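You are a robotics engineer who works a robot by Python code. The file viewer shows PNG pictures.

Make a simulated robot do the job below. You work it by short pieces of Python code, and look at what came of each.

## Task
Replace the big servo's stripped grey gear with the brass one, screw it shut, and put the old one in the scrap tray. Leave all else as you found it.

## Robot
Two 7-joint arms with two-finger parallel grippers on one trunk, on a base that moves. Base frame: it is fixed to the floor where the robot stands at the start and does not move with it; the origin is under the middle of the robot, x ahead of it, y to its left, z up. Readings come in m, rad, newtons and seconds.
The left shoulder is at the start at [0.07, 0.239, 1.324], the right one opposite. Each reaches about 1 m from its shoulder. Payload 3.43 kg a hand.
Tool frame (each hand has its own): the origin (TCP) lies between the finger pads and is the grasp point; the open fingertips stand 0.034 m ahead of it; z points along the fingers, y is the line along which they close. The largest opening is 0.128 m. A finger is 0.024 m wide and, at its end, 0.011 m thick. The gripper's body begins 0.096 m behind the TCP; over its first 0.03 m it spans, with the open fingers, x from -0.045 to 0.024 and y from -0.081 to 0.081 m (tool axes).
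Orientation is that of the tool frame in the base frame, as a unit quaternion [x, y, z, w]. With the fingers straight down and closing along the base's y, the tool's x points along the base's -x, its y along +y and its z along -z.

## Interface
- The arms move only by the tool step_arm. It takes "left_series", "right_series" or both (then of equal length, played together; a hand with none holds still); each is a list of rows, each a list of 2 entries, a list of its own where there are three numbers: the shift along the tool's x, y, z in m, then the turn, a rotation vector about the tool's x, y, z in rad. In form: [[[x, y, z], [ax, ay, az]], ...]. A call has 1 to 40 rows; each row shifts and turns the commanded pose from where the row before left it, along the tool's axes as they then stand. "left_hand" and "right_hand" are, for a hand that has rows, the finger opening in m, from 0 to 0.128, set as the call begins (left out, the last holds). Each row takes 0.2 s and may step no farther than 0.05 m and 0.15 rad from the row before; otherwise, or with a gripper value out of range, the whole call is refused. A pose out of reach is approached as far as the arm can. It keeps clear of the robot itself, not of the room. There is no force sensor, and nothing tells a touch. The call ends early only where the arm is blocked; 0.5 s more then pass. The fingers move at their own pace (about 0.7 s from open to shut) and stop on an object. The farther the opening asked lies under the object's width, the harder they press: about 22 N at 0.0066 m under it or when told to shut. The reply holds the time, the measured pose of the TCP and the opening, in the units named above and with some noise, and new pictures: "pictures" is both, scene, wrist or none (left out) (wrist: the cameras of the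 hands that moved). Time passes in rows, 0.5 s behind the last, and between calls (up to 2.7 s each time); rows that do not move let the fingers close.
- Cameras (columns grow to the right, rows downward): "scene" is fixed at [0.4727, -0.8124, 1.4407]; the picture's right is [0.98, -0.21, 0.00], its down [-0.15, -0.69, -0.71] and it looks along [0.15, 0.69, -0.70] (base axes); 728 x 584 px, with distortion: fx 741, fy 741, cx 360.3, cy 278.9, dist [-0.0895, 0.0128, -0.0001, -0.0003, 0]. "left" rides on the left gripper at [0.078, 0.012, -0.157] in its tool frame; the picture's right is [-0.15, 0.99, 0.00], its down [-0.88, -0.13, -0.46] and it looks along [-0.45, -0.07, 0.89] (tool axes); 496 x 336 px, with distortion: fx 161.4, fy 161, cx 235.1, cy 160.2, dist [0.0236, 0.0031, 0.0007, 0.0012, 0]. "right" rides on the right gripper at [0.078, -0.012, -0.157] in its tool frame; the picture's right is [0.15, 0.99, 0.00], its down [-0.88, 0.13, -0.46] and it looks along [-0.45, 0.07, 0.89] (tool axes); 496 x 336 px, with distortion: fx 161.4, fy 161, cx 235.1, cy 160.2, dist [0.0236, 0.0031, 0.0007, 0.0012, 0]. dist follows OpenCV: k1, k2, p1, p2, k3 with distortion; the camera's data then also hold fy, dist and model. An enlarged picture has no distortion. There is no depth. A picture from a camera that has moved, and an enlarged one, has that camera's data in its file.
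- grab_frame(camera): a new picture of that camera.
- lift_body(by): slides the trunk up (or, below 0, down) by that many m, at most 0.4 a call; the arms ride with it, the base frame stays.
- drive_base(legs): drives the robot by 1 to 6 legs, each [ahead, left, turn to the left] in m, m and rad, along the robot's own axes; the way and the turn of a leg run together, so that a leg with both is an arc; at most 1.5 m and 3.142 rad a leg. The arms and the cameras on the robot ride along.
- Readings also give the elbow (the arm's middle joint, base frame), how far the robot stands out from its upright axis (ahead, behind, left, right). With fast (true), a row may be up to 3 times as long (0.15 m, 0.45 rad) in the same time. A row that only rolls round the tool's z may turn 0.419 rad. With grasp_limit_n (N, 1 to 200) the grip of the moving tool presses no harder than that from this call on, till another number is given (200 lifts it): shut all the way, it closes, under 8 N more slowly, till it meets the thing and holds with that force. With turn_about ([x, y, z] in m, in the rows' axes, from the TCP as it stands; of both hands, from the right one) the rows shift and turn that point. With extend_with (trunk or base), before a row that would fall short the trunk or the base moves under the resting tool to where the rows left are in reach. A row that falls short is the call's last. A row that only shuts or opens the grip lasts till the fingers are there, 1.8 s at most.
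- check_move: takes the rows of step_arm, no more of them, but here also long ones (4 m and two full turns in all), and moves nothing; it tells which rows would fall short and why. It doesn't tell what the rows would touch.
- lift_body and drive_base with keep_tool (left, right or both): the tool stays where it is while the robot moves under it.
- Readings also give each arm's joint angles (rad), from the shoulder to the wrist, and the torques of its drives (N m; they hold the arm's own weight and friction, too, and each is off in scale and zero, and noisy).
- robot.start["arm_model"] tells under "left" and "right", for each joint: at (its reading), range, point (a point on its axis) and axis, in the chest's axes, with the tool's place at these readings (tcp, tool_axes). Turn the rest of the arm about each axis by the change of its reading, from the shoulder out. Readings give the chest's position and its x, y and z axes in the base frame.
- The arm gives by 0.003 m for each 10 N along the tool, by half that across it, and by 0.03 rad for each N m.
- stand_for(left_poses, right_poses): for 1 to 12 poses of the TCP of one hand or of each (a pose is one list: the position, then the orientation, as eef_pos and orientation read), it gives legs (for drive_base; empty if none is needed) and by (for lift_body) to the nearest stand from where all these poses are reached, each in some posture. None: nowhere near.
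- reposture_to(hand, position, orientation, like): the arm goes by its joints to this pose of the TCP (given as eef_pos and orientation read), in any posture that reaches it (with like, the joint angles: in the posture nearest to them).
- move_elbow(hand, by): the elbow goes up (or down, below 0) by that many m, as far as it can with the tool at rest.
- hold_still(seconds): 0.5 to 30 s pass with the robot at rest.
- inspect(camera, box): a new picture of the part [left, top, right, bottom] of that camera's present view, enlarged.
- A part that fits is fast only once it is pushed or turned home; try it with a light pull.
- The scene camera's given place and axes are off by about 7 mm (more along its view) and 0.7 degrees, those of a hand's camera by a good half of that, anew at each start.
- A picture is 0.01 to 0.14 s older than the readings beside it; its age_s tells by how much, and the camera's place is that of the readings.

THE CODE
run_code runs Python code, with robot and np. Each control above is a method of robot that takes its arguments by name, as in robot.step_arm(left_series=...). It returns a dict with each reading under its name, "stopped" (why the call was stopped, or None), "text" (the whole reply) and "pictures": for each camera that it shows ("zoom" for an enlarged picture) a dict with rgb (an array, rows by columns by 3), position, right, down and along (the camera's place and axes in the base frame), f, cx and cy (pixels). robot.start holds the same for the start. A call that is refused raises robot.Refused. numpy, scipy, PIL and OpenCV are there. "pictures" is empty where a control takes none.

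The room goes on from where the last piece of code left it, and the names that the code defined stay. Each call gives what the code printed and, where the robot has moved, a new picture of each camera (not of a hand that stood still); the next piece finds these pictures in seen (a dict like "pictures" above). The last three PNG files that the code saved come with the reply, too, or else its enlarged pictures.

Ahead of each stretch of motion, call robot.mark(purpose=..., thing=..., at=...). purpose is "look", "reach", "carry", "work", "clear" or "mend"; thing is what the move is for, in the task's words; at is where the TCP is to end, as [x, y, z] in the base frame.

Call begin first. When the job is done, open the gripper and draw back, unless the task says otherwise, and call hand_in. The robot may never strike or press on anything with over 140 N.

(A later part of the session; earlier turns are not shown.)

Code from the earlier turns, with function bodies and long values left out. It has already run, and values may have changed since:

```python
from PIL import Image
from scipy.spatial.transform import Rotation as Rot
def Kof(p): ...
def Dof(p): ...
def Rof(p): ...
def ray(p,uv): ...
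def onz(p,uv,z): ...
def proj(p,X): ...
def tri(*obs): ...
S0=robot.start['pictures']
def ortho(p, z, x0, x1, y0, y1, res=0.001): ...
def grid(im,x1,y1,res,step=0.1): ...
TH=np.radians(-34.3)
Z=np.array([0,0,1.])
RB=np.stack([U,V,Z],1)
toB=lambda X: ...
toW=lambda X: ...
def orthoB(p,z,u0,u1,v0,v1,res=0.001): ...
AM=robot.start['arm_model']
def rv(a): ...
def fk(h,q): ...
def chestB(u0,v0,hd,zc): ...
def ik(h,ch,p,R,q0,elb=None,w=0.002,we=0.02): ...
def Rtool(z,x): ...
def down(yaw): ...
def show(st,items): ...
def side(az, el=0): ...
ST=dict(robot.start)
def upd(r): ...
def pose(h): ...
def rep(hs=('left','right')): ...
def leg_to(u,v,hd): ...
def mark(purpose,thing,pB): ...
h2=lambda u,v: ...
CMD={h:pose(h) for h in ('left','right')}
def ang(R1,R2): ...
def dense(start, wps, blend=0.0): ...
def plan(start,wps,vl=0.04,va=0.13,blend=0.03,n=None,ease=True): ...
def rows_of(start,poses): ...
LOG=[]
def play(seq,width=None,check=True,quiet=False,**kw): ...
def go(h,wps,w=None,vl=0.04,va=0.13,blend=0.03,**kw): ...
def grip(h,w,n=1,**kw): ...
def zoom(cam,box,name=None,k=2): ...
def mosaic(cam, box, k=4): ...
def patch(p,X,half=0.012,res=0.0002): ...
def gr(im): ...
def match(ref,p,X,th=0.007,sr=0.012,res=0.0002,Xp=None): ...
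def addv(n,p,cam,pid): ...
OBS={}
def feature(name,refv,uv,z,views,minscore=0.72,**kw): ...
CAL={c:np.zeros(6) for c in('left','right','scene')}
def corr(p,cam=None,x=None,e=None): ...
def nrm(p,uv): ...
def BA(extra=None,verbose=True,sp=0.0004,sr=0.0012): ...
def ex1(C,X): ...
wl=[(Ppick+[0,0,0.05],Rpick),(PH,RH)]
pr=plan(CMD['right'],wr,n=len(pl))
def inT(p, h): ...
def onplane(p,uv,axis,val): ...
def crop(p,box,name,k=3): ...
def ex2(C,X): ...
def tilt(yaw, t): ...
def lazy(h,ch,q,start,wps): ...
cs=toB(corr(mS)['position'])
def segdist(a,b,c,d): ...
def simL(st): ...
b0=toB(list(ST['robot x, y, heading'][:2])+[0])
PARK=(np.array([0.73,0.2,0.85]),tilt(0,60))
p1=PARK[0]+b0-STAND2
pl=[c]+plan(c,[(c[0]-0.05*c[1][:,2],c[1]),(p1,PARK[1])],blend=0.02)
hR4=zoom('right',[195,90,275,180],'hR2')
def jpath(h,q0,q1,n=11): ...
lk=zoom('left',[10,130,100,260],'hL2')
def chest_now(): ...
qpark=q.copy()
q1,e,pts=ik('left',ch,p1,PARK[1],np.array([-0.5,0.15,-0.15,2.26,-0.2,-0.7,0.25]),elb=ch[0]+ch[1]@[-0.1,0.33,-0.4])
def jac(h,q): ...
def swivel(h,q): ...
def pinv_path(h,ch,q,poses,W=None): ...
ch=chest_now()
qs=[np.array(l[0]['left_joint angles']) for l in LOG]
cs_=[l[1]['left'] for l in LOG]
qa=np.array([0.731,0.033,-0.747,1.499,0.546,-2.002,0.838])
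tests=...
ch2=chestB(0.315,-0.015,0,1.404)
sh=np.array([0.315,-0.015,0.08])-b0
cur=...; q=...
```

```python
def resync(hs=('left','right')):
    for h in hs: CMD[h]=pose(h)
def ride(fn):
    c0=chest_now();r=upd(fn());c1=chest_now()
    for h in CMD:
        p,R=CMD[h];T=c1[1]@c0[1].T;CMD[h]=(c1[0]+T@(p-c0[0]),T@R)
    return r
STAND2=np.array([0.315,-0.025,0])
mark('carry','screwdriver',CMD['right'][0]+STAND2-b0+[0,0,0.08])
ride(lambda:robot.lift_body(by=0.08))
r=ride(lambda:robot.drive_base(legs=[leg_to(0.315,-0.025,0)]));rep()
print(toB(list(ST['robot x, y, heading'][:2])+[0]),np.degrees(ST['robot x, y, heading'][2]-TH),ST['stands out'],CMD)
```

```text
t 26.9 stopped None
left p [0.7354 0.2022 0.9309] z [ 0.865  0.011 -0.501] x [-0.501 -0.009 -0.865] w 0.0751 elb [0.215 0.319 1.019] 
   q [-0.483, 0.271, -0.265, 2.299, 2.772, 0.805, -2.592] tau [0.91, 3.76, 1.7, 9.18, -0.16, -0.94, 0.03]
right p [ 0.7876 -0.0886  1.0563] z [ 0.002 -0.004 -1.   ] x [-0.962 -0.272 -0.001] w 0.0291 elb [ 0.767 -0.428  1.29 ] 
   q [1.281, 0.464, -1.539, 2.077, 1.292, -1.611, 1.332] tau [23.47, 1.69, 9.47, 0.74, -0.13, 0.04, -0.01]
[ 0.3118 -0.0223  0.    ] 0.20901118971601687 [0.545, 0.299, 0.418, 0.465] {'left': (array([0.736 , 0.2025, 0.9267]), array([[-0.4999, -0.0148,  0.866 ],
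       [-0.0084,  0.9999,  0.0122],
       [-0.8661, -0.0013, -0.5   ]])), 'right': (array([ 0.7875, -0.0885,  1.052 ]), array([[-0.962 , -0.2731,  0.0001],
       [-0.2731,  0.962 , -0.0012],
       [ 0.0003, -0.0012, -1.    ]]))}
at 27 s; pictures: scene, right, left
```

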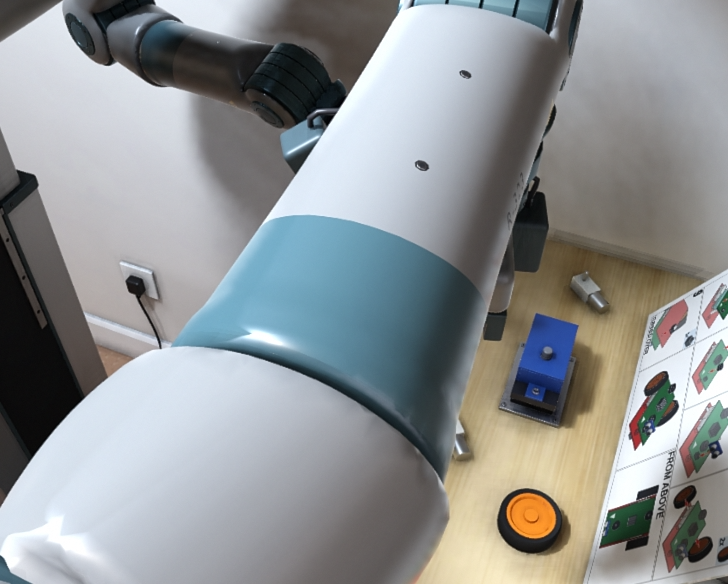

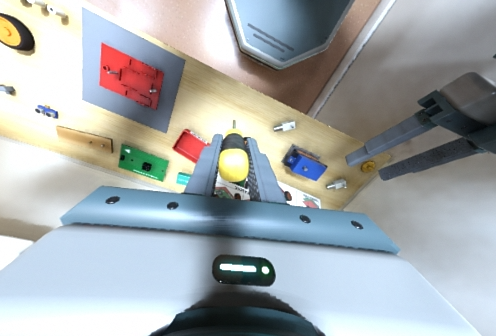

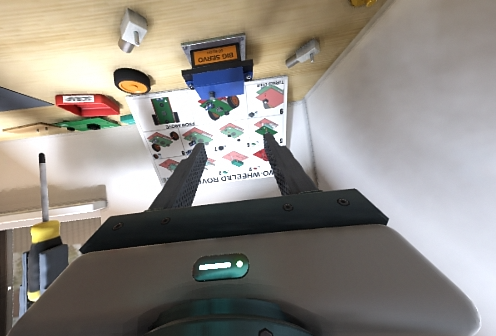

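```python
sL=zoom('left',[170,30,270,100],'sL');sR=zoom('right',[265,130,345,190],'sR')
mL5=mosaic('left',[0,0,496,215],3);addv('mL5',mL5,'left','L5');Image.fromarray(mL5['rgb']).save('m1.png')
addv('sL',sL,'left','L5');addv('sR',sR,'right','R3')
mR3=mosaic('right',[0,0,420,215],3);addv('mR3',mR3,'right','R3')
lk2=zoom('left',[10,130,100,260])
```

```text
at 27 s; pictures: sL.png, sR.png, m1.png
```

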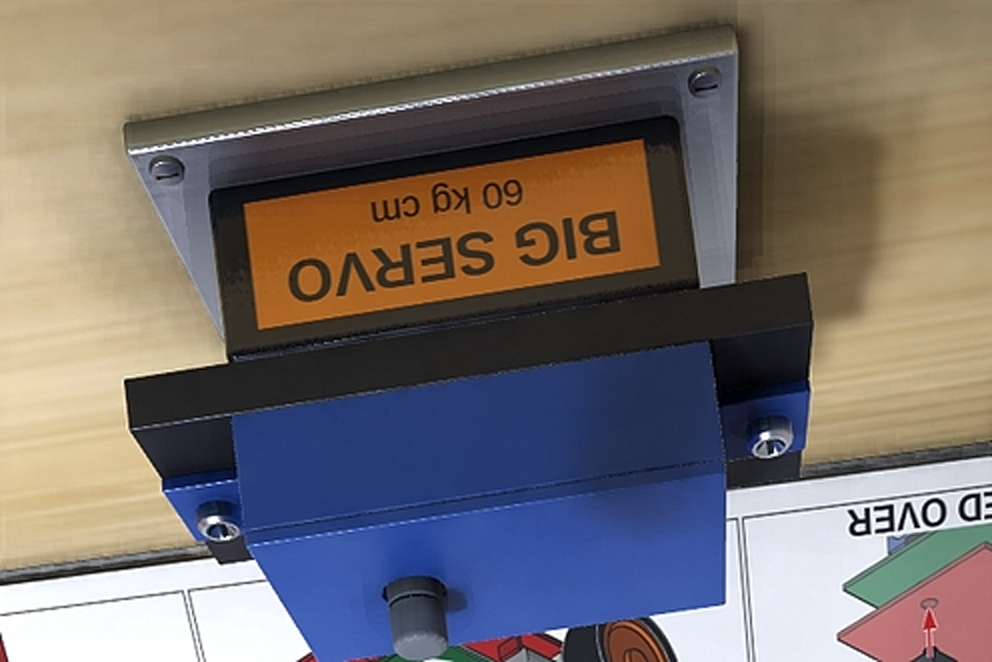

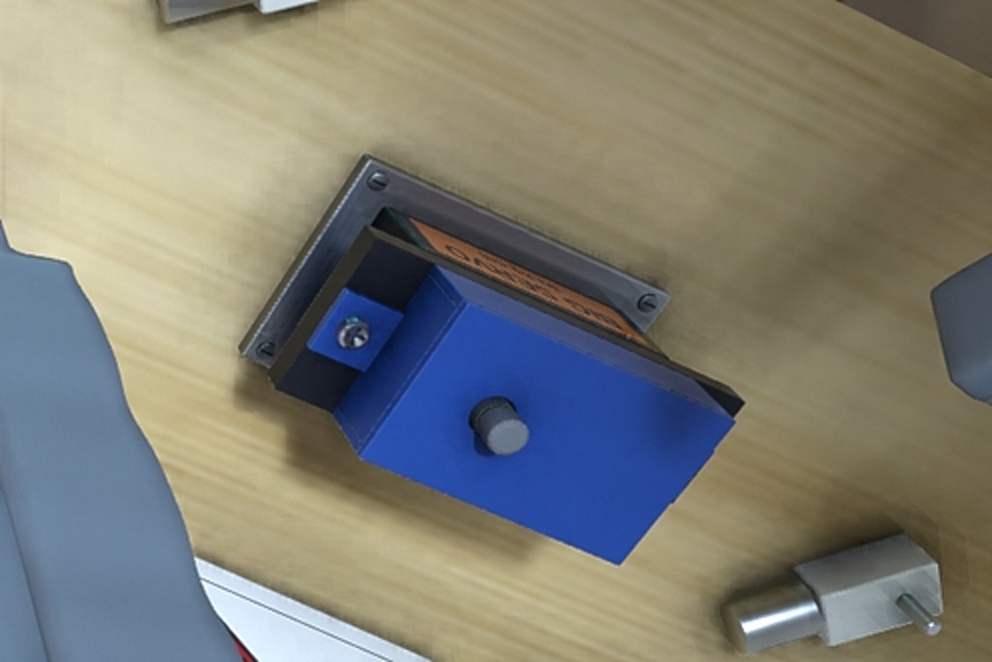

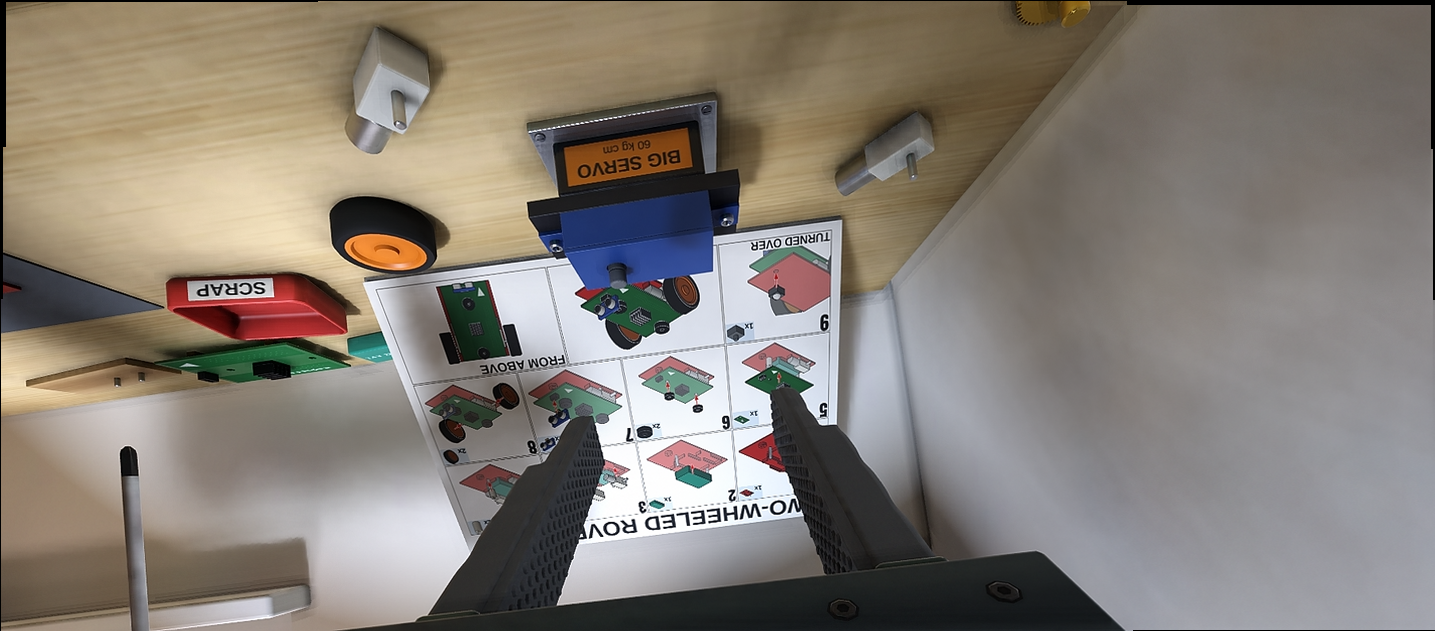

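```python
for n,a,b in [('cv_nf',(249,545),(466,302)),('cv_ff',(726,476),(735,421)),('cv_fb',(726,603),(621,565)),('screw1',(220,528),(356,336)),('gtop',(421,649),(507,436)),('pl_fr',(166,171),(377,181)),('pl_ff',(704,83),(648,303))]:
    OBS[n]['sL']=a;OBS[n]['sR']=b
OBS['cv_nb']['sR']=(360,458);OBS['pl_br']['sR']=(266,348);OBS['mpin2']['sR']=(933,628);OBS['mpin2']['mL5']=(913,178)
OBS['hub']['mL5']=(388,252);OBS['mpin']['mL5']=(399,125);OBS['hub']['mL4']=(952,226)
OBS['btop']['mL5']=(1083,13)
OBS['fl_nf']={'sL':(131,431),'sR':(379,238),'mS':(437,755)};OBS['fl_ff']={'sL':(815,320),'sR':(745,403)}
OBS['tab_nf']={'sL':(163,491),'mS':(492,767),'sR':(345,290)}
OBS['mat_bl']['mL4']=(527,307);OBS['mat_br']['mL4']=(210,355);OBS['pinL']['mL4']=(325,304);OBS['pinR']['mL4']=(126,335);OBS['red_fl']['mL4']=(229,154);OBS['red_bl']['mL4']=(412,282)
OBS['screw1']['mL4']=(1309,213);OBS['pl_br']['mL4']=(1227,151)
OBS['card_r']={'mL4':(795,270),'mL5':(365,281),'mR2':(866,671)}
OBS['card_l']={'mL5':(842,220),'mS':(979,456)}
OBS['card_tl']={'mL4':(1254,556),'mL5':(838,520)};OBS.pop('card_tl')
OBS['card9']={'mL4':(1353,322),'mL5':(824,322),'mS':(1177,370)}
OBS['card1']={'mL4':(1256,523),'mL5':(741,503)};OBS.pop('card1')
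OBS['card5']={'mL4':(1326,435),'mL5':(823,410)}
C,E,XB=BA(ex2)
```

```text
left [ 0.9  1.  -4.9  0.8 -0.6  0.5] +- [0.7 0.9 0.7 2.2 1.7 1.2]
right [1.1 3.7 0.4 0.6 1.3 9.9] +- [0.8 1.3 1.  2.5 1.2 1.3]
scene [ 1.7 -2.4 -5.6 -1.4 11.2  2.6] +- [2.4 2.3 2.3 2.5 2.8 2.6]
L0 [-0.1  0.1 -0.  -0.4  0.1 -0.4]
L1 [ 0.2 -0.1 -0.   0.4  0.5  0.7]
L2 [ 0.4 -0.  -0.2  0.6  1.   0.1]
L3 [-0.3 -0.1  0.4 -0.1 -0.5 -0.4]
L4 [-0.3  0.8 -0.1 -1.3 -1.5 -0.6]
L5 [ 0.1 -0.5 -0.1  0.9  0.1  0.6]
R0 [ 0.1 -0.3 -0.1  0.9  0.2  0.9]
R1 [ 0.1  0.   0.   0.   0.1 -0.5]
R2 [-0.   0.3 -0.  -1.1  0.6  0.3]
R3 [-0.2 -0.   0.1  0.2 -0.8 -0.1]
mat_fr [ 0.7313 -0.4859  0.7203] sdz 0.9 {'mL2': 0.6, 'ze': 0.3, 'b1': 0.9, 'mR2': 0.4}
mat_br [ 0.9459 -0.488   0.7204] sdz 0.9 {'zd': 0.3, 'b2': 0.4, 'mR2': 0.5, 'mL4': 0.3}
mat_bl [ 0.9475 -0.2525  0.7205] sdz 0.9 {'b2': 0.4, 'b1': 0.8, 'mL4': 0.7}
red_fl [ 0.7827 -0.2938  0.7231] sdz 0.8 {'mL2': 0.8, 'b1': 0.6, 'mR2': 1.3, 'mL4': 0.8}
red_bl [ 0.8868 -0.2955  0.7233] sdz 0.8 {'mL2': 0.2, 'b2': 0.6, 'b1': 1.1, 'mL4': 0.4}
red_br [ 0.8848 -0.4446  0.7233] sdz 0.8 {'mL2': 0.3, 'b2': 0.4, 'b1': 0.3, 'zd': 0.7, 'mL3': 0.2}
red_fr [ 0.7819 -0.4435  0.7233] sdz 0.9 {'mL2': 0.9, 'b1': 1.2, 'mR2': 0.9}
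ring [ 0.8344 -0.4286  0.7304] sdz 1.0 {'mL2': 0.7, 'b2': 0.3, 'zd': 0.7, 'mR2': 1.9, 'mL3': 0.2}
tri [ 1.0478 -0.3498  0.7355] sdz 1.6 {'mL2': 0.6, 'a1': 0.3, 'zd': 2.1, 'mR2': 0.7, 'mL3': 0.2}
pcb [ 1.0325 -0.3692  0.731 ] sdz 1.5 {'mL2': 0.7, 'a1': 1.3, 'zd': 0.6, 'mR2': 0.6, 'mL3': 0.0}
pcbh [ 1.0785 -0.3307  0.7329] sdz 4.2 {'mL2': 0.4, 'a1': 0.5, 'mL3': 0.4}
wood [ 1.0359 -0.4039  0.7204] sdz 1.7 {'mL2': 1.4, 'a1': 1.7, 'zd': 1.0, 'mL3': 0.8}
wood2 [ 1.0846 -0.3973  0.7243] sdz 2.0 {'mL2': 1.0, 'a1': 0.3, 'zd': 0.9, 'mL3': 0.5}
sp1 [ 0.7637 -0.5194  0.7494] sdz 1.1 {'mL2': 0.6, 'mR1': 0.7, 'mR2': 0.8}
sp2 [ 0.7636 -0.555   0.7492] sdz 1.1 {'mL2': 0.4, 'mR1': 0.6, 'mR2': 0.7}
tip [ 0.9921 -0.3332  0.7259] sdz 2.4 {'mL2': 0.3, 'a1': 0.2, 'mL3': 0.3}
hole [ 0.988  -0.519   0.7506] sdz 1.5 {'mL2': 0.5, 'a1': 0.4, 'zd': 0.4}
pinL [ 0.8342 -0.3052  0.7555] sdz 0.9 {'mL2': 0.3, 'b2': 0.3, 'b1': 0.5, 'mL4': 0.1}
pinR [ 0.8338 -0.4055  0.7552] sdz 0.8 {'mL2': 0.2, 'b2': 0.8, 'b1': 0.4, 'zd': 1.7, 'mR2': 4.2, 'mL4': 1.1}
band [ 0.9917 -0.3437  0.7258] sdz 1.5 {'a1': 0.5, 'mL2': 0.1, 'zd': 0.9}
neck [ 0.9908 -0.4295  0.7329] sdz 1.6 {'a1': 0.5, 'mL2': 0.5, 'zd': 1.3}
hub [ 0.8843 -0.0009  0.7417] sdz 0.8 {'zs': 0.4, 'zl': 1.2, 'mR1': 2.4, 'mR2': 1.1, 'mL5': 0.4, 'mL4': 1.6}
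mpin [0.7665 0.0873 0.7537] sdz 0.9 {'zs': 0.7, 'zl': 0.5, 'mL5': 1.1}
pl_fr [0.8224 0.1377 0.7255] sdz 0.8 {'zs': 1.3, 'zl': 1.1, 'mR2': 0.2, 'sL': 1.0, 'sR': 0.5}
cv_nf [0.828  0.1429 0.7937] sdz 0.8 {'mS': 0.4, 'mR2': 1.5, 'sL': 0.8, 'sR': 0.8}
cv_nb [0.8795 0.1431 0.7937] sdz 0.9 {'mS': 0.5, 'mR2': 1.6, 'sR': 0.3}
cv_fb [0.8803 0.2308 0.7936] sdz 0.8 {'mS': 0.4, 'mR2': 0.3, 'sL': 0.5, 'sR': 0.7}
cv_ff [0.8287 0.2307 0.7939] sdz 0.8 {'mS': 0.2, 'mR2': 0.2, 'sL': 1.0, 'sR': 0.5}
screw1 [0.8535 0.1317 0.7754] sdz 0.8 {'mS': 1.3, 'mR2': 0.8, 'sL': 1.1, 'sR': 0.3, 'mL4': 0.3}
gtop [0.8533 0.1684 0.8059] sdz 0.8 {'mS': 0.6, 'mR2': 0.6, 'sL': 0.5, 'sR': 1.0}
btop [0.7858 0.4166 0.7385] sdz 1.2 {'mS': 0.8, 'mR2': 0.3, 'mL5': 1.0}
mpin2 [0.8756 0.3708 0.7532] sdz 1.1 {'mS': 0.2, 'mR2': 0.4, 'sR': 0.1, 'mL5': 0.2}
corner [0.7268 0.4566 0.7198] sdz 1.1 {'mS': 0.3, 'mR2': 0.5}
pl_br [0.8841 0.1375 0.7256] sdz 0.9 {'mS': 1.0, 'mR2': 0.2, 'sR': 0.8, 'mL4': 0.7}
pl_ff [0.8228 0.236  0.7256] sdz 0.9 {'mS': 1.6, 'mR2': 0.3, 'sL': 0.9, 'sR': 0.8}
fl_nf [0.8278 0.1237 0.7688] sdz 0.9 {'sL': 0.8, 'sR': 2.0, 'mS': 1.9}
fl_ff [0.829  0.2504 0.768 ] sdz 1.0 {'sL': 0.3, 'sR': 0.6}
tab_nf [0.844  0.1233 0.7713] sdz 0.9 {'sL': 1.1, 'mS': 1.4, 'sR': 0.4}
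card_r [ 0.9519 -0.0679  0.7224] sdz 1.1 {'mL4': 1.1, 'mL5': 0.3, 'mR2': 1.0}
card_l [0.9698 0.3522 0.7238] sdz 1.4 {'mL5': 0.4, 'mS': 0.2}
card9 [1.0121 0.3362 0.798 ] sdz 1.2 {'mL4': 0.3, 'mL5': 0.4, 'mS': 0.1}
card5 [1.034  0.3286 0.8782] sdz 1.2 {'mL4': 0.3, 'mL5': 0.3}
at 27 s; pictures: none, as the robot has not moved
```

```python
CAL.update(C)
Image.fromarray(lk2['rgb']).save('hL2.png')
hR5=zoom('right',[208,108,262,150],'hR2')
for p_,uv in [(hR4,(490,217))]:
    q=inT(p_,'right');print([onplane(q,uv,2,z) for z in(0.172,0.174,0.176)])
st=lk['st'];pR=toB(st['right_eef_pos']);RR=RB.T@Rot.from_quat(st['right_orientation']).as_matrix()
X,e=tri((corr(lk),(376,117)),(corr(hR4),(490,217)));print(RR.T@(toB(X)-pR),e)
print('screw2',toB(onz(corr(sL),(771,443),0.7754)),'screw1',toB(onz(corr(sL),(220,528),0.7754)))
zb2=zoom('scene',[520,378,552,404],'zb',k=1)
```

```text
[array([-0.0012,  0.0011,  0.172 ]), array([-0.0016,  0.0012,  0.174 ]), array([-0.0021,  0.0013,  0.176 ])]
[-0.0023  0.0013  0.1757] [0.0003, 0.0003]
screw2 [0.8551 0.2418 0.7754] screw1 [0.8549 0.1306 0.7754]
at 27 s; pictures: hL2.png, hR2.png, zb.png
```

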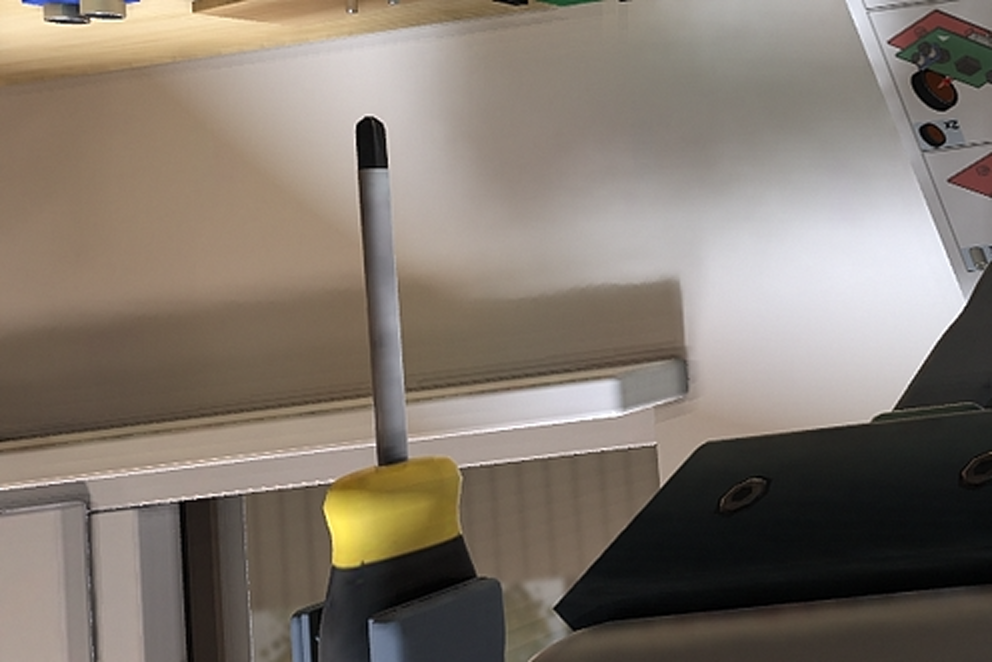

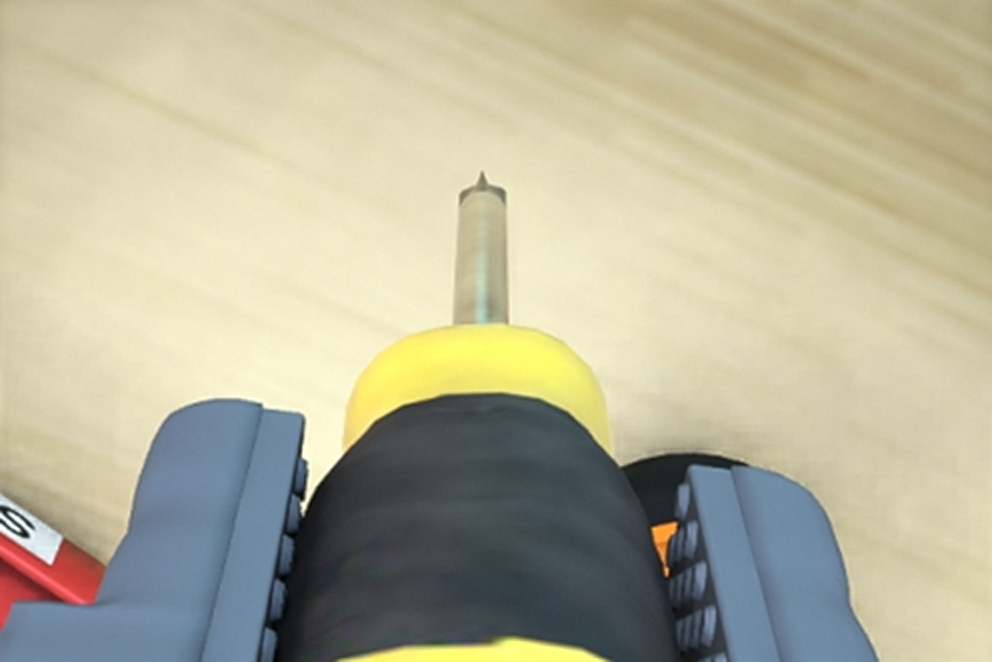

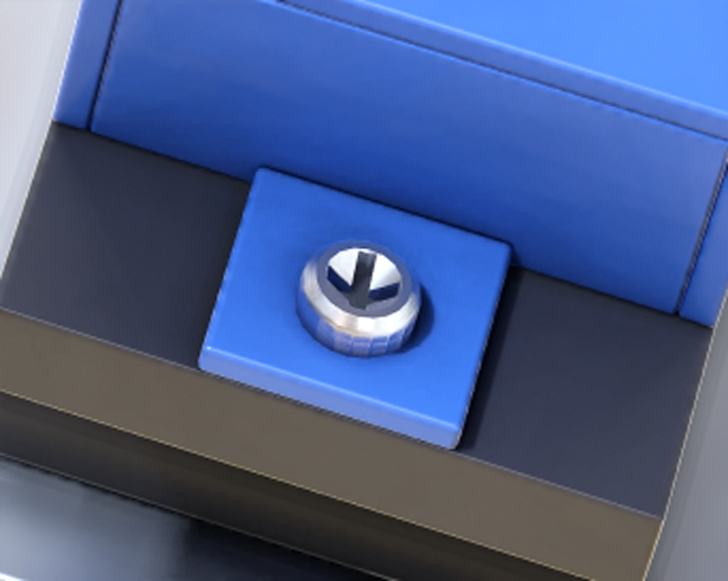

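```python
resync()
TIP=np.array([-0.002,0.0012,0.1755]);S1p=np.array([0.8538,0.1314,0.7754]);S2p=np.array([0.8546,0.2422,0.7754])
def tipat(p,yaw): 
    R=down(yaw);return (np.array(p)-R@TIP,R)
mark('reach','cover screw',tipat(S1p,-90)[0])
go('right',[tipat(S1p+[0,-0.01,0.06],0),tipat(S1p+[0,0,0.028],0)],blend=0.02)
def looktip(P,name='t',k=2,hw=14):
    # enlarged views of a place from scene and left camera
    out={}
    for cam,p0,w,h in (('scene',S0['scene'],hw*1.6,hw*1.6*0.8),('left',None,hw,hw*0.68)):
        if p0 is None: p0=robot.grab_frame(camera=cam)['pictures'][cam]
        c=proj(corr(p0,cam),toW(P));out[cam]=zoom(cam,[c[0]-w,c[1]-h,c[0]+w,c[1]+h],name+cam,k=1 if cam=='scene' else k)
    return out
T1=looktip(S1p+[0,0,0.017],hw=24)
```

```text
right rows 8 err mm [-0.5  0.2 -0.7] rot [0.0007 0.0044 0.0039]
t 29.1 stopped None
right p [0.8513 0.1304 0.9782] z [-0.004  0.001 -1.   ] x [-1.    -0.004  0.004] w 0.0291 elb [ 0.777 -0.202  1.243] 
   q [1.185, -0.072, -1.559, 1.361, 1.187, -1.529, 1.44] tau [25.01, -3.23, 9.43, 1.93, -0.1, 0.15, 0.01]
at 29 s; pictures: scene, right, tscene.png, tleft.png
```

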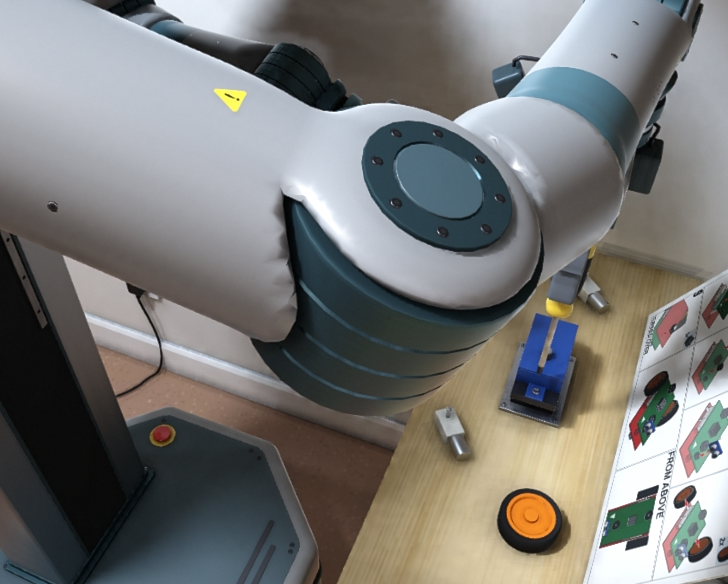

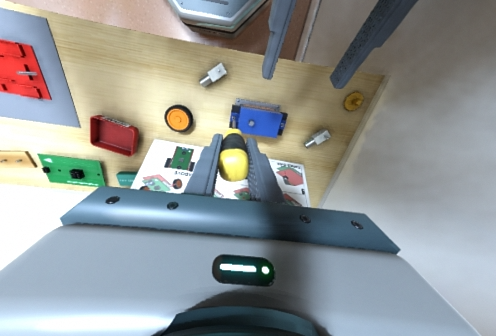

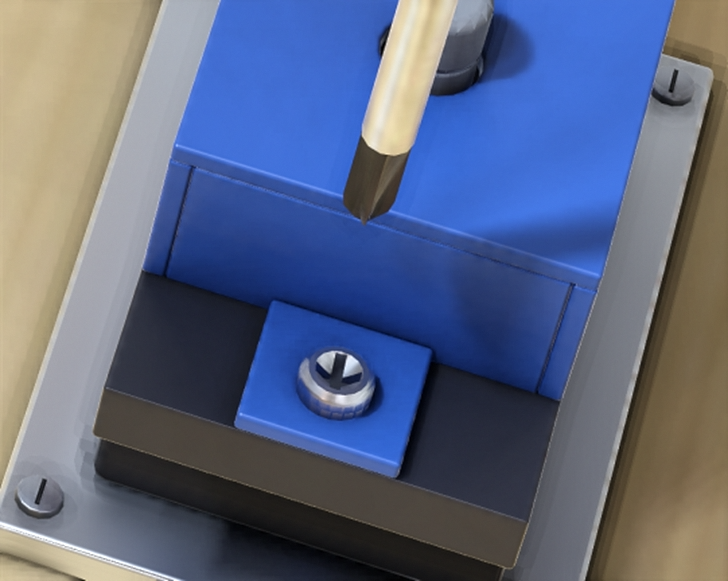

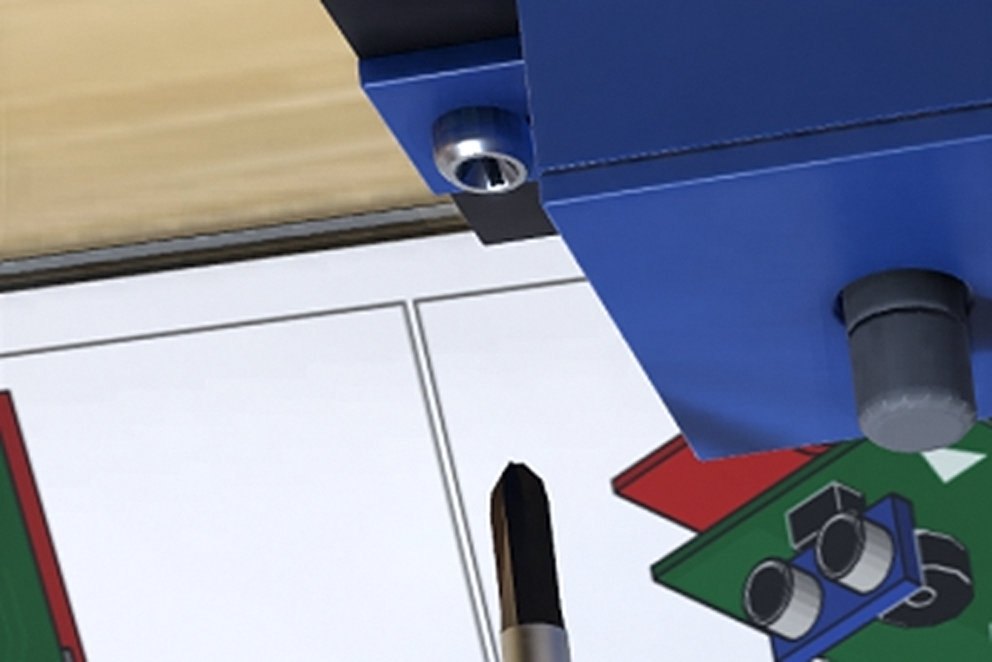

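```python
def tri2(T,a,b):
    X,e=tri((corr(T['scene']),a),(corr(T['left']),b));return toB(X),e
t1,e1=tri2(T1,(366,218),(514,465));s1,e2=tri2(T1,(339,368),(490,173))
pR,RR=pose('right');print(t1,e1,s1,e2,'tip in tool',RR.T@(t1-pR))
TM=[(pR,RR,t1)]
S1p=s1.copy();TIP=RR.T@(t1-pR)
mR4=mosaic('right',[60,20,400,215],3);addv('mR4',mR4,'right','R4')
print(robot.check_move(right_series=rows_of(CMD['right'],plan(CMD['right'],[tipat(S1p+[0,0,0.007],-88)])))['text'])
ch=chest_now()
print(pinv_path('right',ch,ST['right_joint angles'],plan(CMD['right'],[tipat(S1p+[0,0,0.007],-88)]))[-1])
```

```text
[0.8518 0.1309 0.806 ] [0.0004, 0.0004] [0.8537 0.1312 0.7774] [0.0005, 0.0005] tip in tool [-0.0013  0.0004  0.1722]
every row is in reach
[ 1.0244 -0.0926 -1.3781  1.3084  0.983  -1.6376  2.8672]
at 29 s; pictures: scene, 181_zoom.png, 182_zoom.png, 183_zoom.png
```

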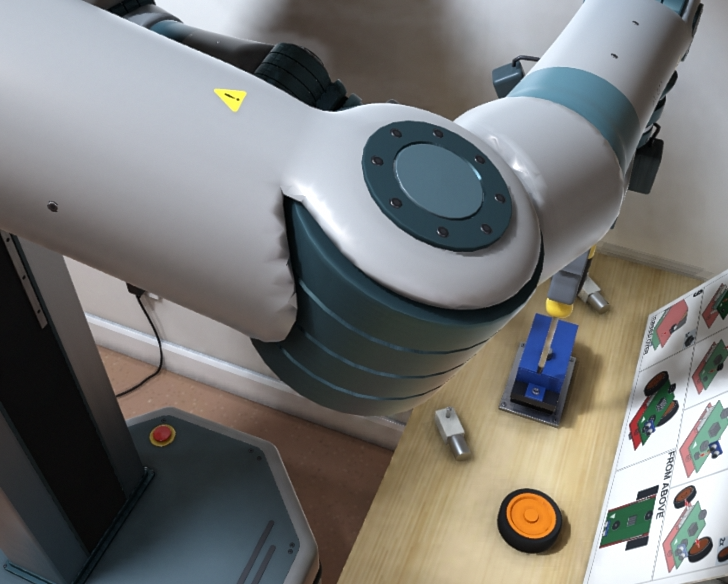

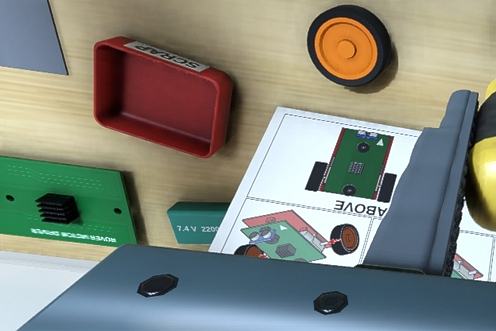

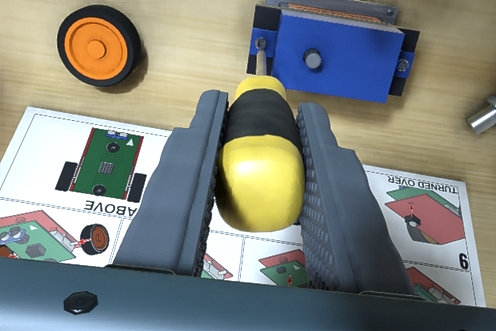

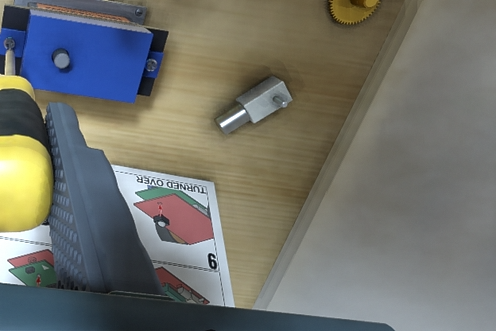

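```python
def zat(cam,P,hw,name=None,k=2,gam=1.0):
    p0=S0['scene'] if cam=='scene' else robot.grab_frame(camera=cam)['pictures'][cam]
    c=proj(corr(p0,cam),toW(P));a=0.8 if cam=='scene' else 0.68
    z=zoom(cam,[c[0]-hw,c[1]-hw*a,c[0]+hw,c[1]+hw*a],None,k=1 if cam=='scene' else k)
    if name: Image.fromarray((255*(z['rgb']/255.)**gam).astype('u1')).save(name+'.png')
    return z
za_=zat('scene',t1+[0,0,0.006],12,'za',gam=0.6)
zr_=zat('right',[0.854,0.187,0.776],36,'zr')
o=orthoB(corr(zr_),0.7765,0.82,0.89,0.11,0.26,0.00015);Image.fromarray(o).save('o.png')
```

```text
at 29 s; pictures: za.png, zr.png, o.png
```

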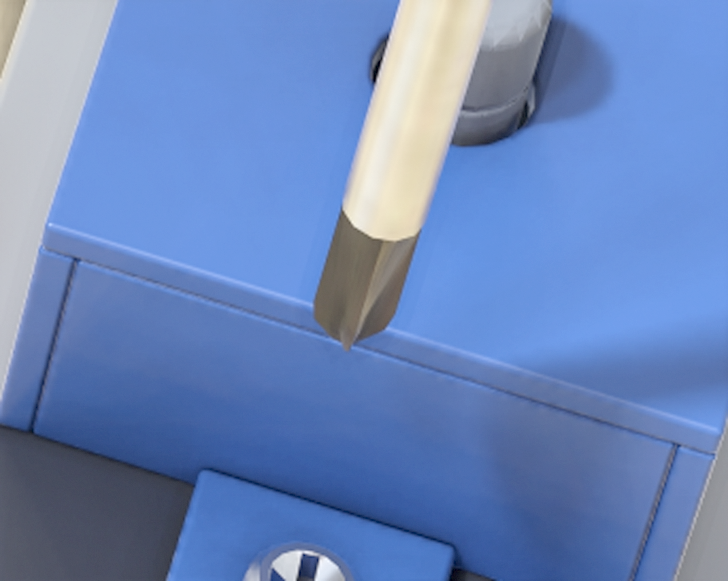

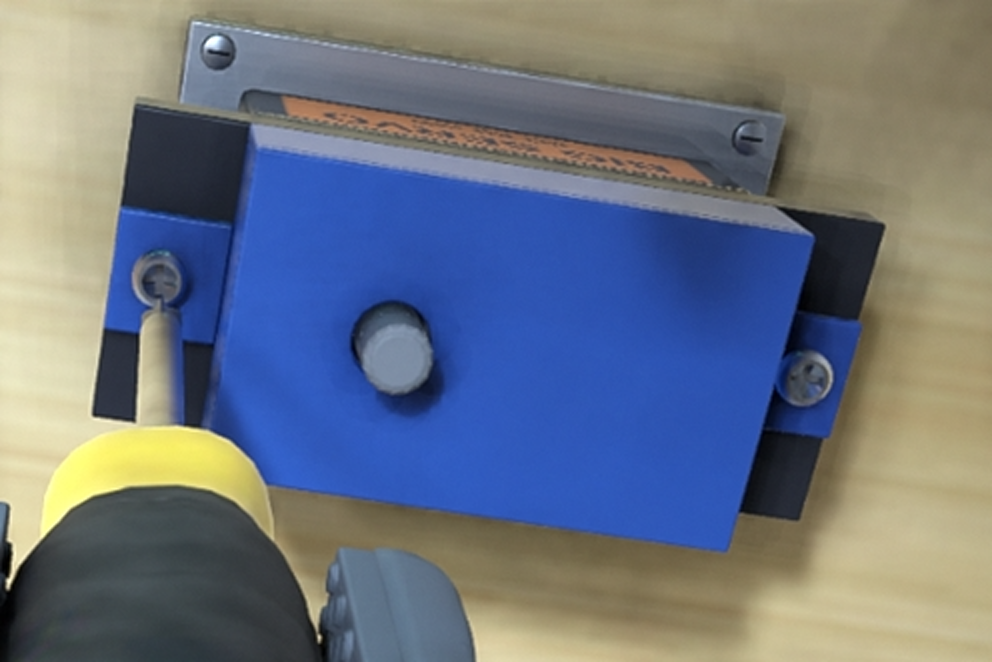

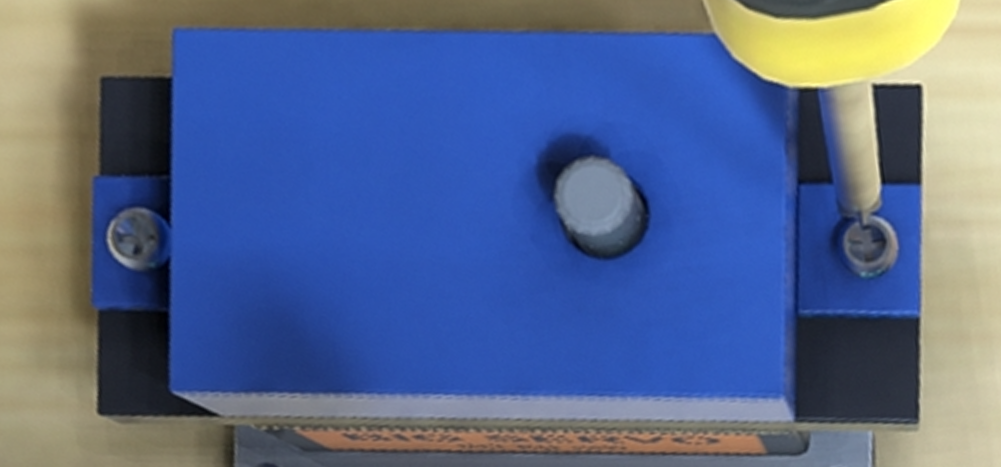

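```python
go('right',[tipat(S1p+[0,0,0.006],-88)],va=0.148)
T2=looktip(S1p+[0,0,0.005],hw=14)
```

```text
right rows 12 err mm [-1.  -0.2  0.8] rot [-0.0036  0.0018  0.0052]
t 32.0 stopped None
right p [0.8523 0.1323 0.9564] z [-0.002 -0.004 -1.   ] x [-0.04   0.999 -0.003] w 0.0291 elb [ 0.746 -0.188  1.188] 
   q [1.028, -0.098, -1.389, 1.311, 0.988, -1.639, 2.873] tau [23.91, -5.74, 8.23, 3.88, -0.13, 0.05, 0.02]
at 32 s; pictures: scene, right, tscene.png, tleft.png
```

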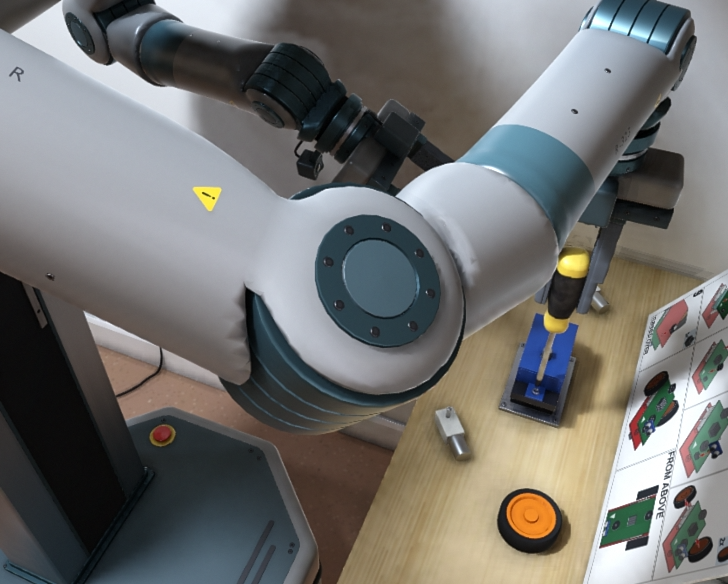

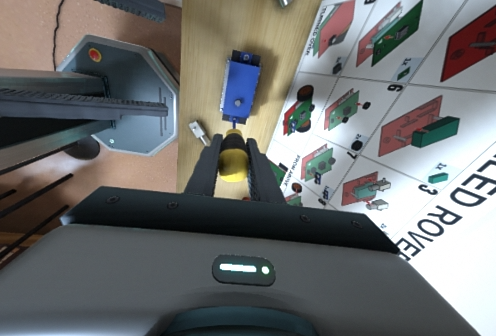

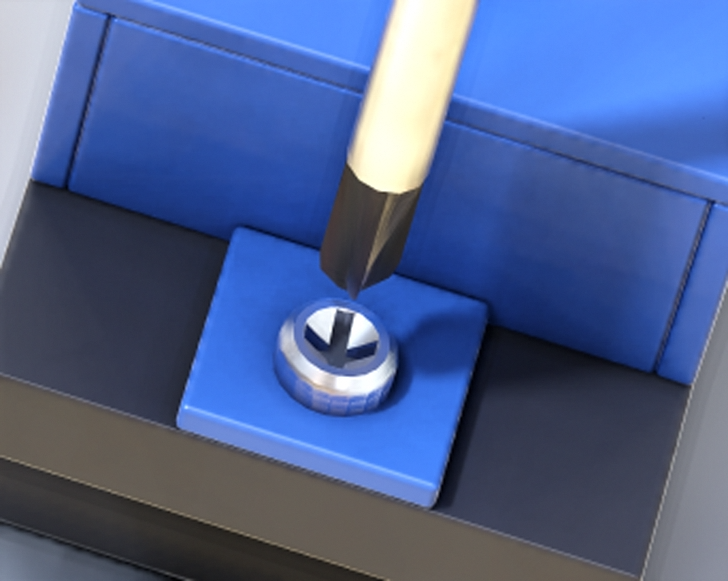

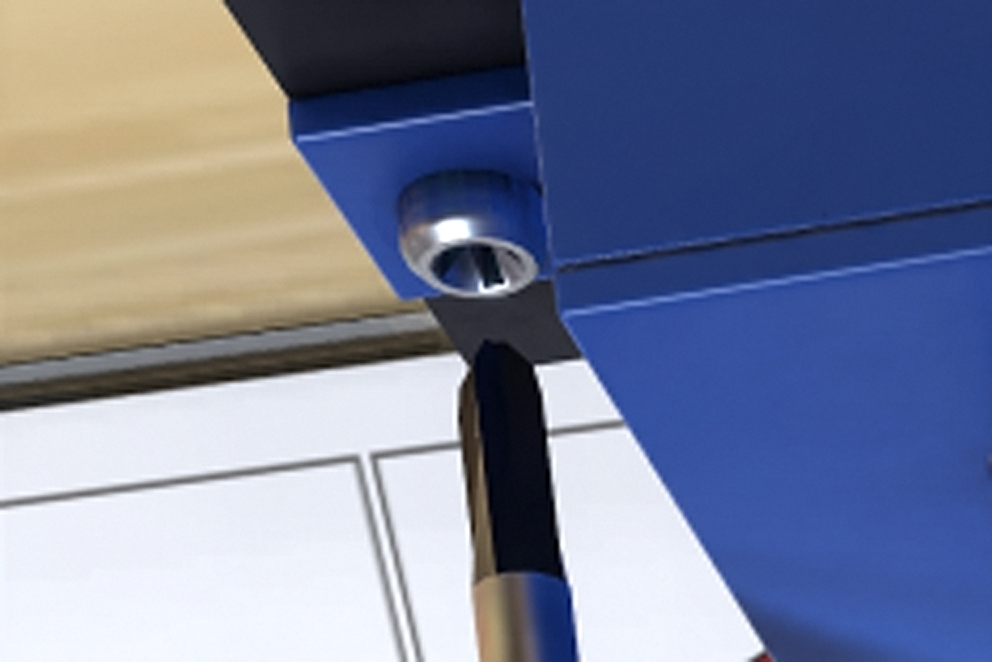

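```python
def axis2(T,sa,sb,la,lb):
    ns=[]
    for cam,a,b in(('scene',sa,sb),('left',la,lb)):
        o,d1=ray(corr(T[cam]),a);_,d2=ray(corr(T[cam]),b);n=np.cross(d1,d2);n/=np.linalg.norm(n);ns.append((toB(n),toB(o)))
    def at(z):
        A=np.array([n[:2] for n,o in ns]);b=np.array([n@o-n[2]*z for n,o in ns]);return np.append(np.linalg.solve(A,b),z)
    return at
s1b,e=tri2(T2,(342,337),(481,265));t2,e2=tri2(T2,(352,295),(490,343));print(s1b,e,t2,e2)
A2=axis2(T2,(358.5,267),(436,0),(502.5,396),(528,660));print(A2(0.785),A2(0.82))
A1=axis2(T1,(374,196),(429,0),(522,503),(537,660));print(A1(0.807),A1(0.83))
pR,RR=pose('right');print(RR.T@(A2(0.784)-pR),RR.T@(t2-pR));p_,R_,_=TM[0];print(R_.T@(A1(0.806)-p_))
# solve tip offset and camera bias
A=np.vstack([np.hstack([R_[:2,:2],np.eye(2)]),np.hstack([RR[:2,:2],np.eye(2)])]);b=np.concatenate([(A1(0.806)-p_-R_[:,2]*0.172)[:2],(A2(0.784)-pR-RR[:,2]*0.172)[:2]]);print(np.linalg.solve(A,b)*1000)
```

```text
[0.8539 0.1312 0.7771] [0.0005, 0.0005] [0.8537 0.1312 0.7822] [0.0005, 0.0005]
[0.8533 0.1322 0.785 ] [0.8533 0.1316 0.82  ]
[0.8518 0.1316 0.807 ] [0.8518 0.1312 0.83  ]
[0.0005 0.0014 0.1724] [-0.0005  0.0017  0.1742]
[-0.0014  0.0011  0.1722]
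[-0.2644  0.2738  1.0828  0.8158]
at 32 s; pictures: none, as the robot has not moved
```

```python
TIP=np.array([-0.0003,0.0003,0.1725])
c=CMD['right'];print(c[0])
mark('work','cover screw',[0.8535,0.1312,0.945])
go('right',[(np.array([0.8536,0.1313,0.9515]),c[1]),(np.array([0.8536,0.1313,0.9440]),c[1])],vl=0.004,blend=0)
T3=looktip(S1p+[0,0,0.005],hw=14)
```

```text
[0.8533 0.1325 0.9556]
right rows 4 err mm [ 0.  -0.5  3.1] rot [ 0.0036  0.0027 -0.001 ]
t 33.2 stopped None
right p [0.8536 0.1308 0.9471] z [-0.003  0.004 -1.   ] x [-0.034  0.999  0.004] w 0.0291 elb [ 0.745 -0.192  1.186] 
   q [1.016, -0.094, -1.389, 1.3, 0.976, -1.623, 2.869] tau [20.86, -3.96, 5.86, 1.44, -0.41, 0.23, -0.07]
at 33 s; pictures: scene, right, tscene.png, tleft.png
```

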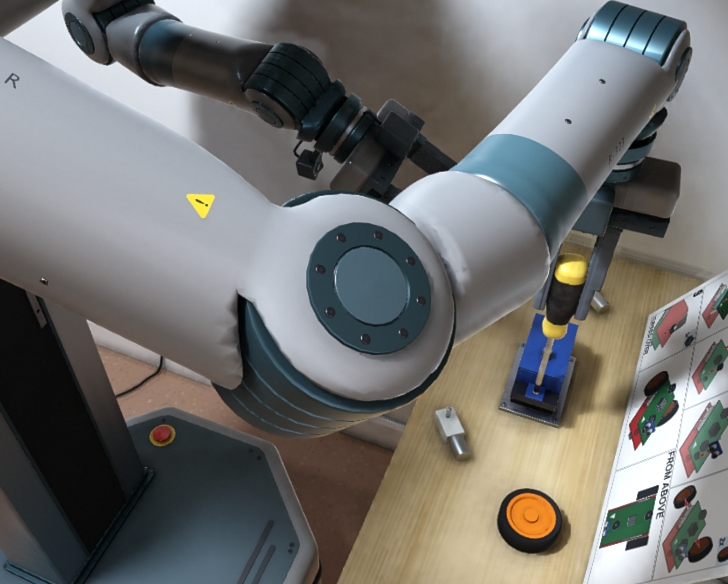

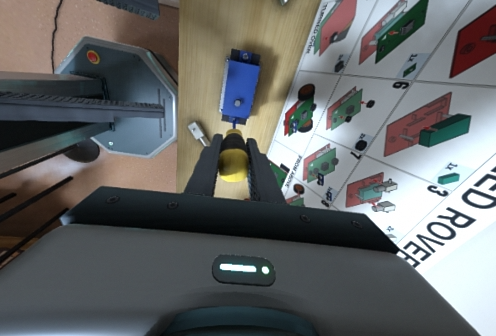

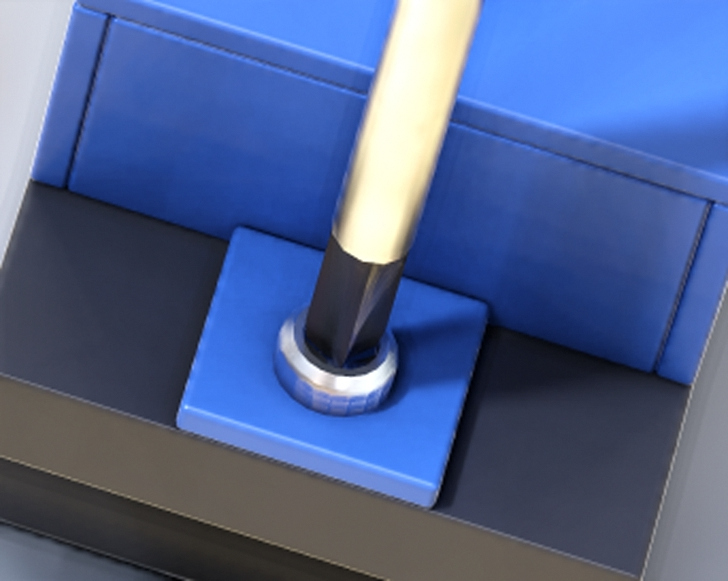

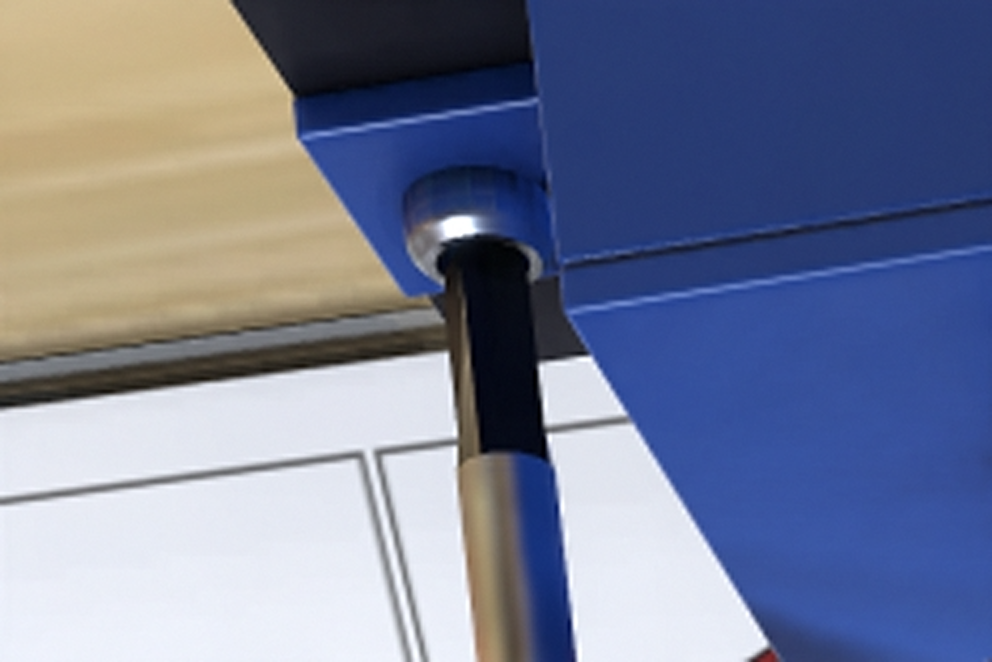

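```python
YAW=-88.0
def turn(xy,z0,z1,y0,y1,step=0.148,pre=0):
    n=int(np.ceil(abs(np.radians(y1-y0))/step))
    ps=[(np.array([xy[0],xy[1],z0])-down(y0)@(TIP*[1,1,0]),down(y0))]*pre
    for i in range(1,n+1):
        y=y0+(y1-y0)*i/n;R=down(y);ps.append((np.array([xy[0],xy[1],z0+(z1-z0)*i/n])-R@(TIP*[1,1,0]),R))
    return ps
XY1=np.array([0.8536,0.1310])
play({'right':turn(XY1,0.9428,0.9432,-88,47,pre=1)});YAW=47
T4=looktip(S1p+[0,0,0.005],hw=14)
```

```text
right rows 17 err mm [0.2 0.5 3.5] rot [-0.0069  0.0019  0.0008]
t 37.4 stopped None
right p [0.8538 0.131  0.9467] z [-0.002 -0.007 -1.   ] x [-0.681 -0.732  0.006] w 0.0291 elb [ 0.778 -0.192  1.251] 
   q [1.208, -0.094, -1.679, 1.29, 1.239, -1.412, 0.616] tau [21.29, -2.36, 5.88, 0.46, -0.16, 0.36, -0.06]
at 37 s; pictures: scene, right, tscene.png, tleft.png
```

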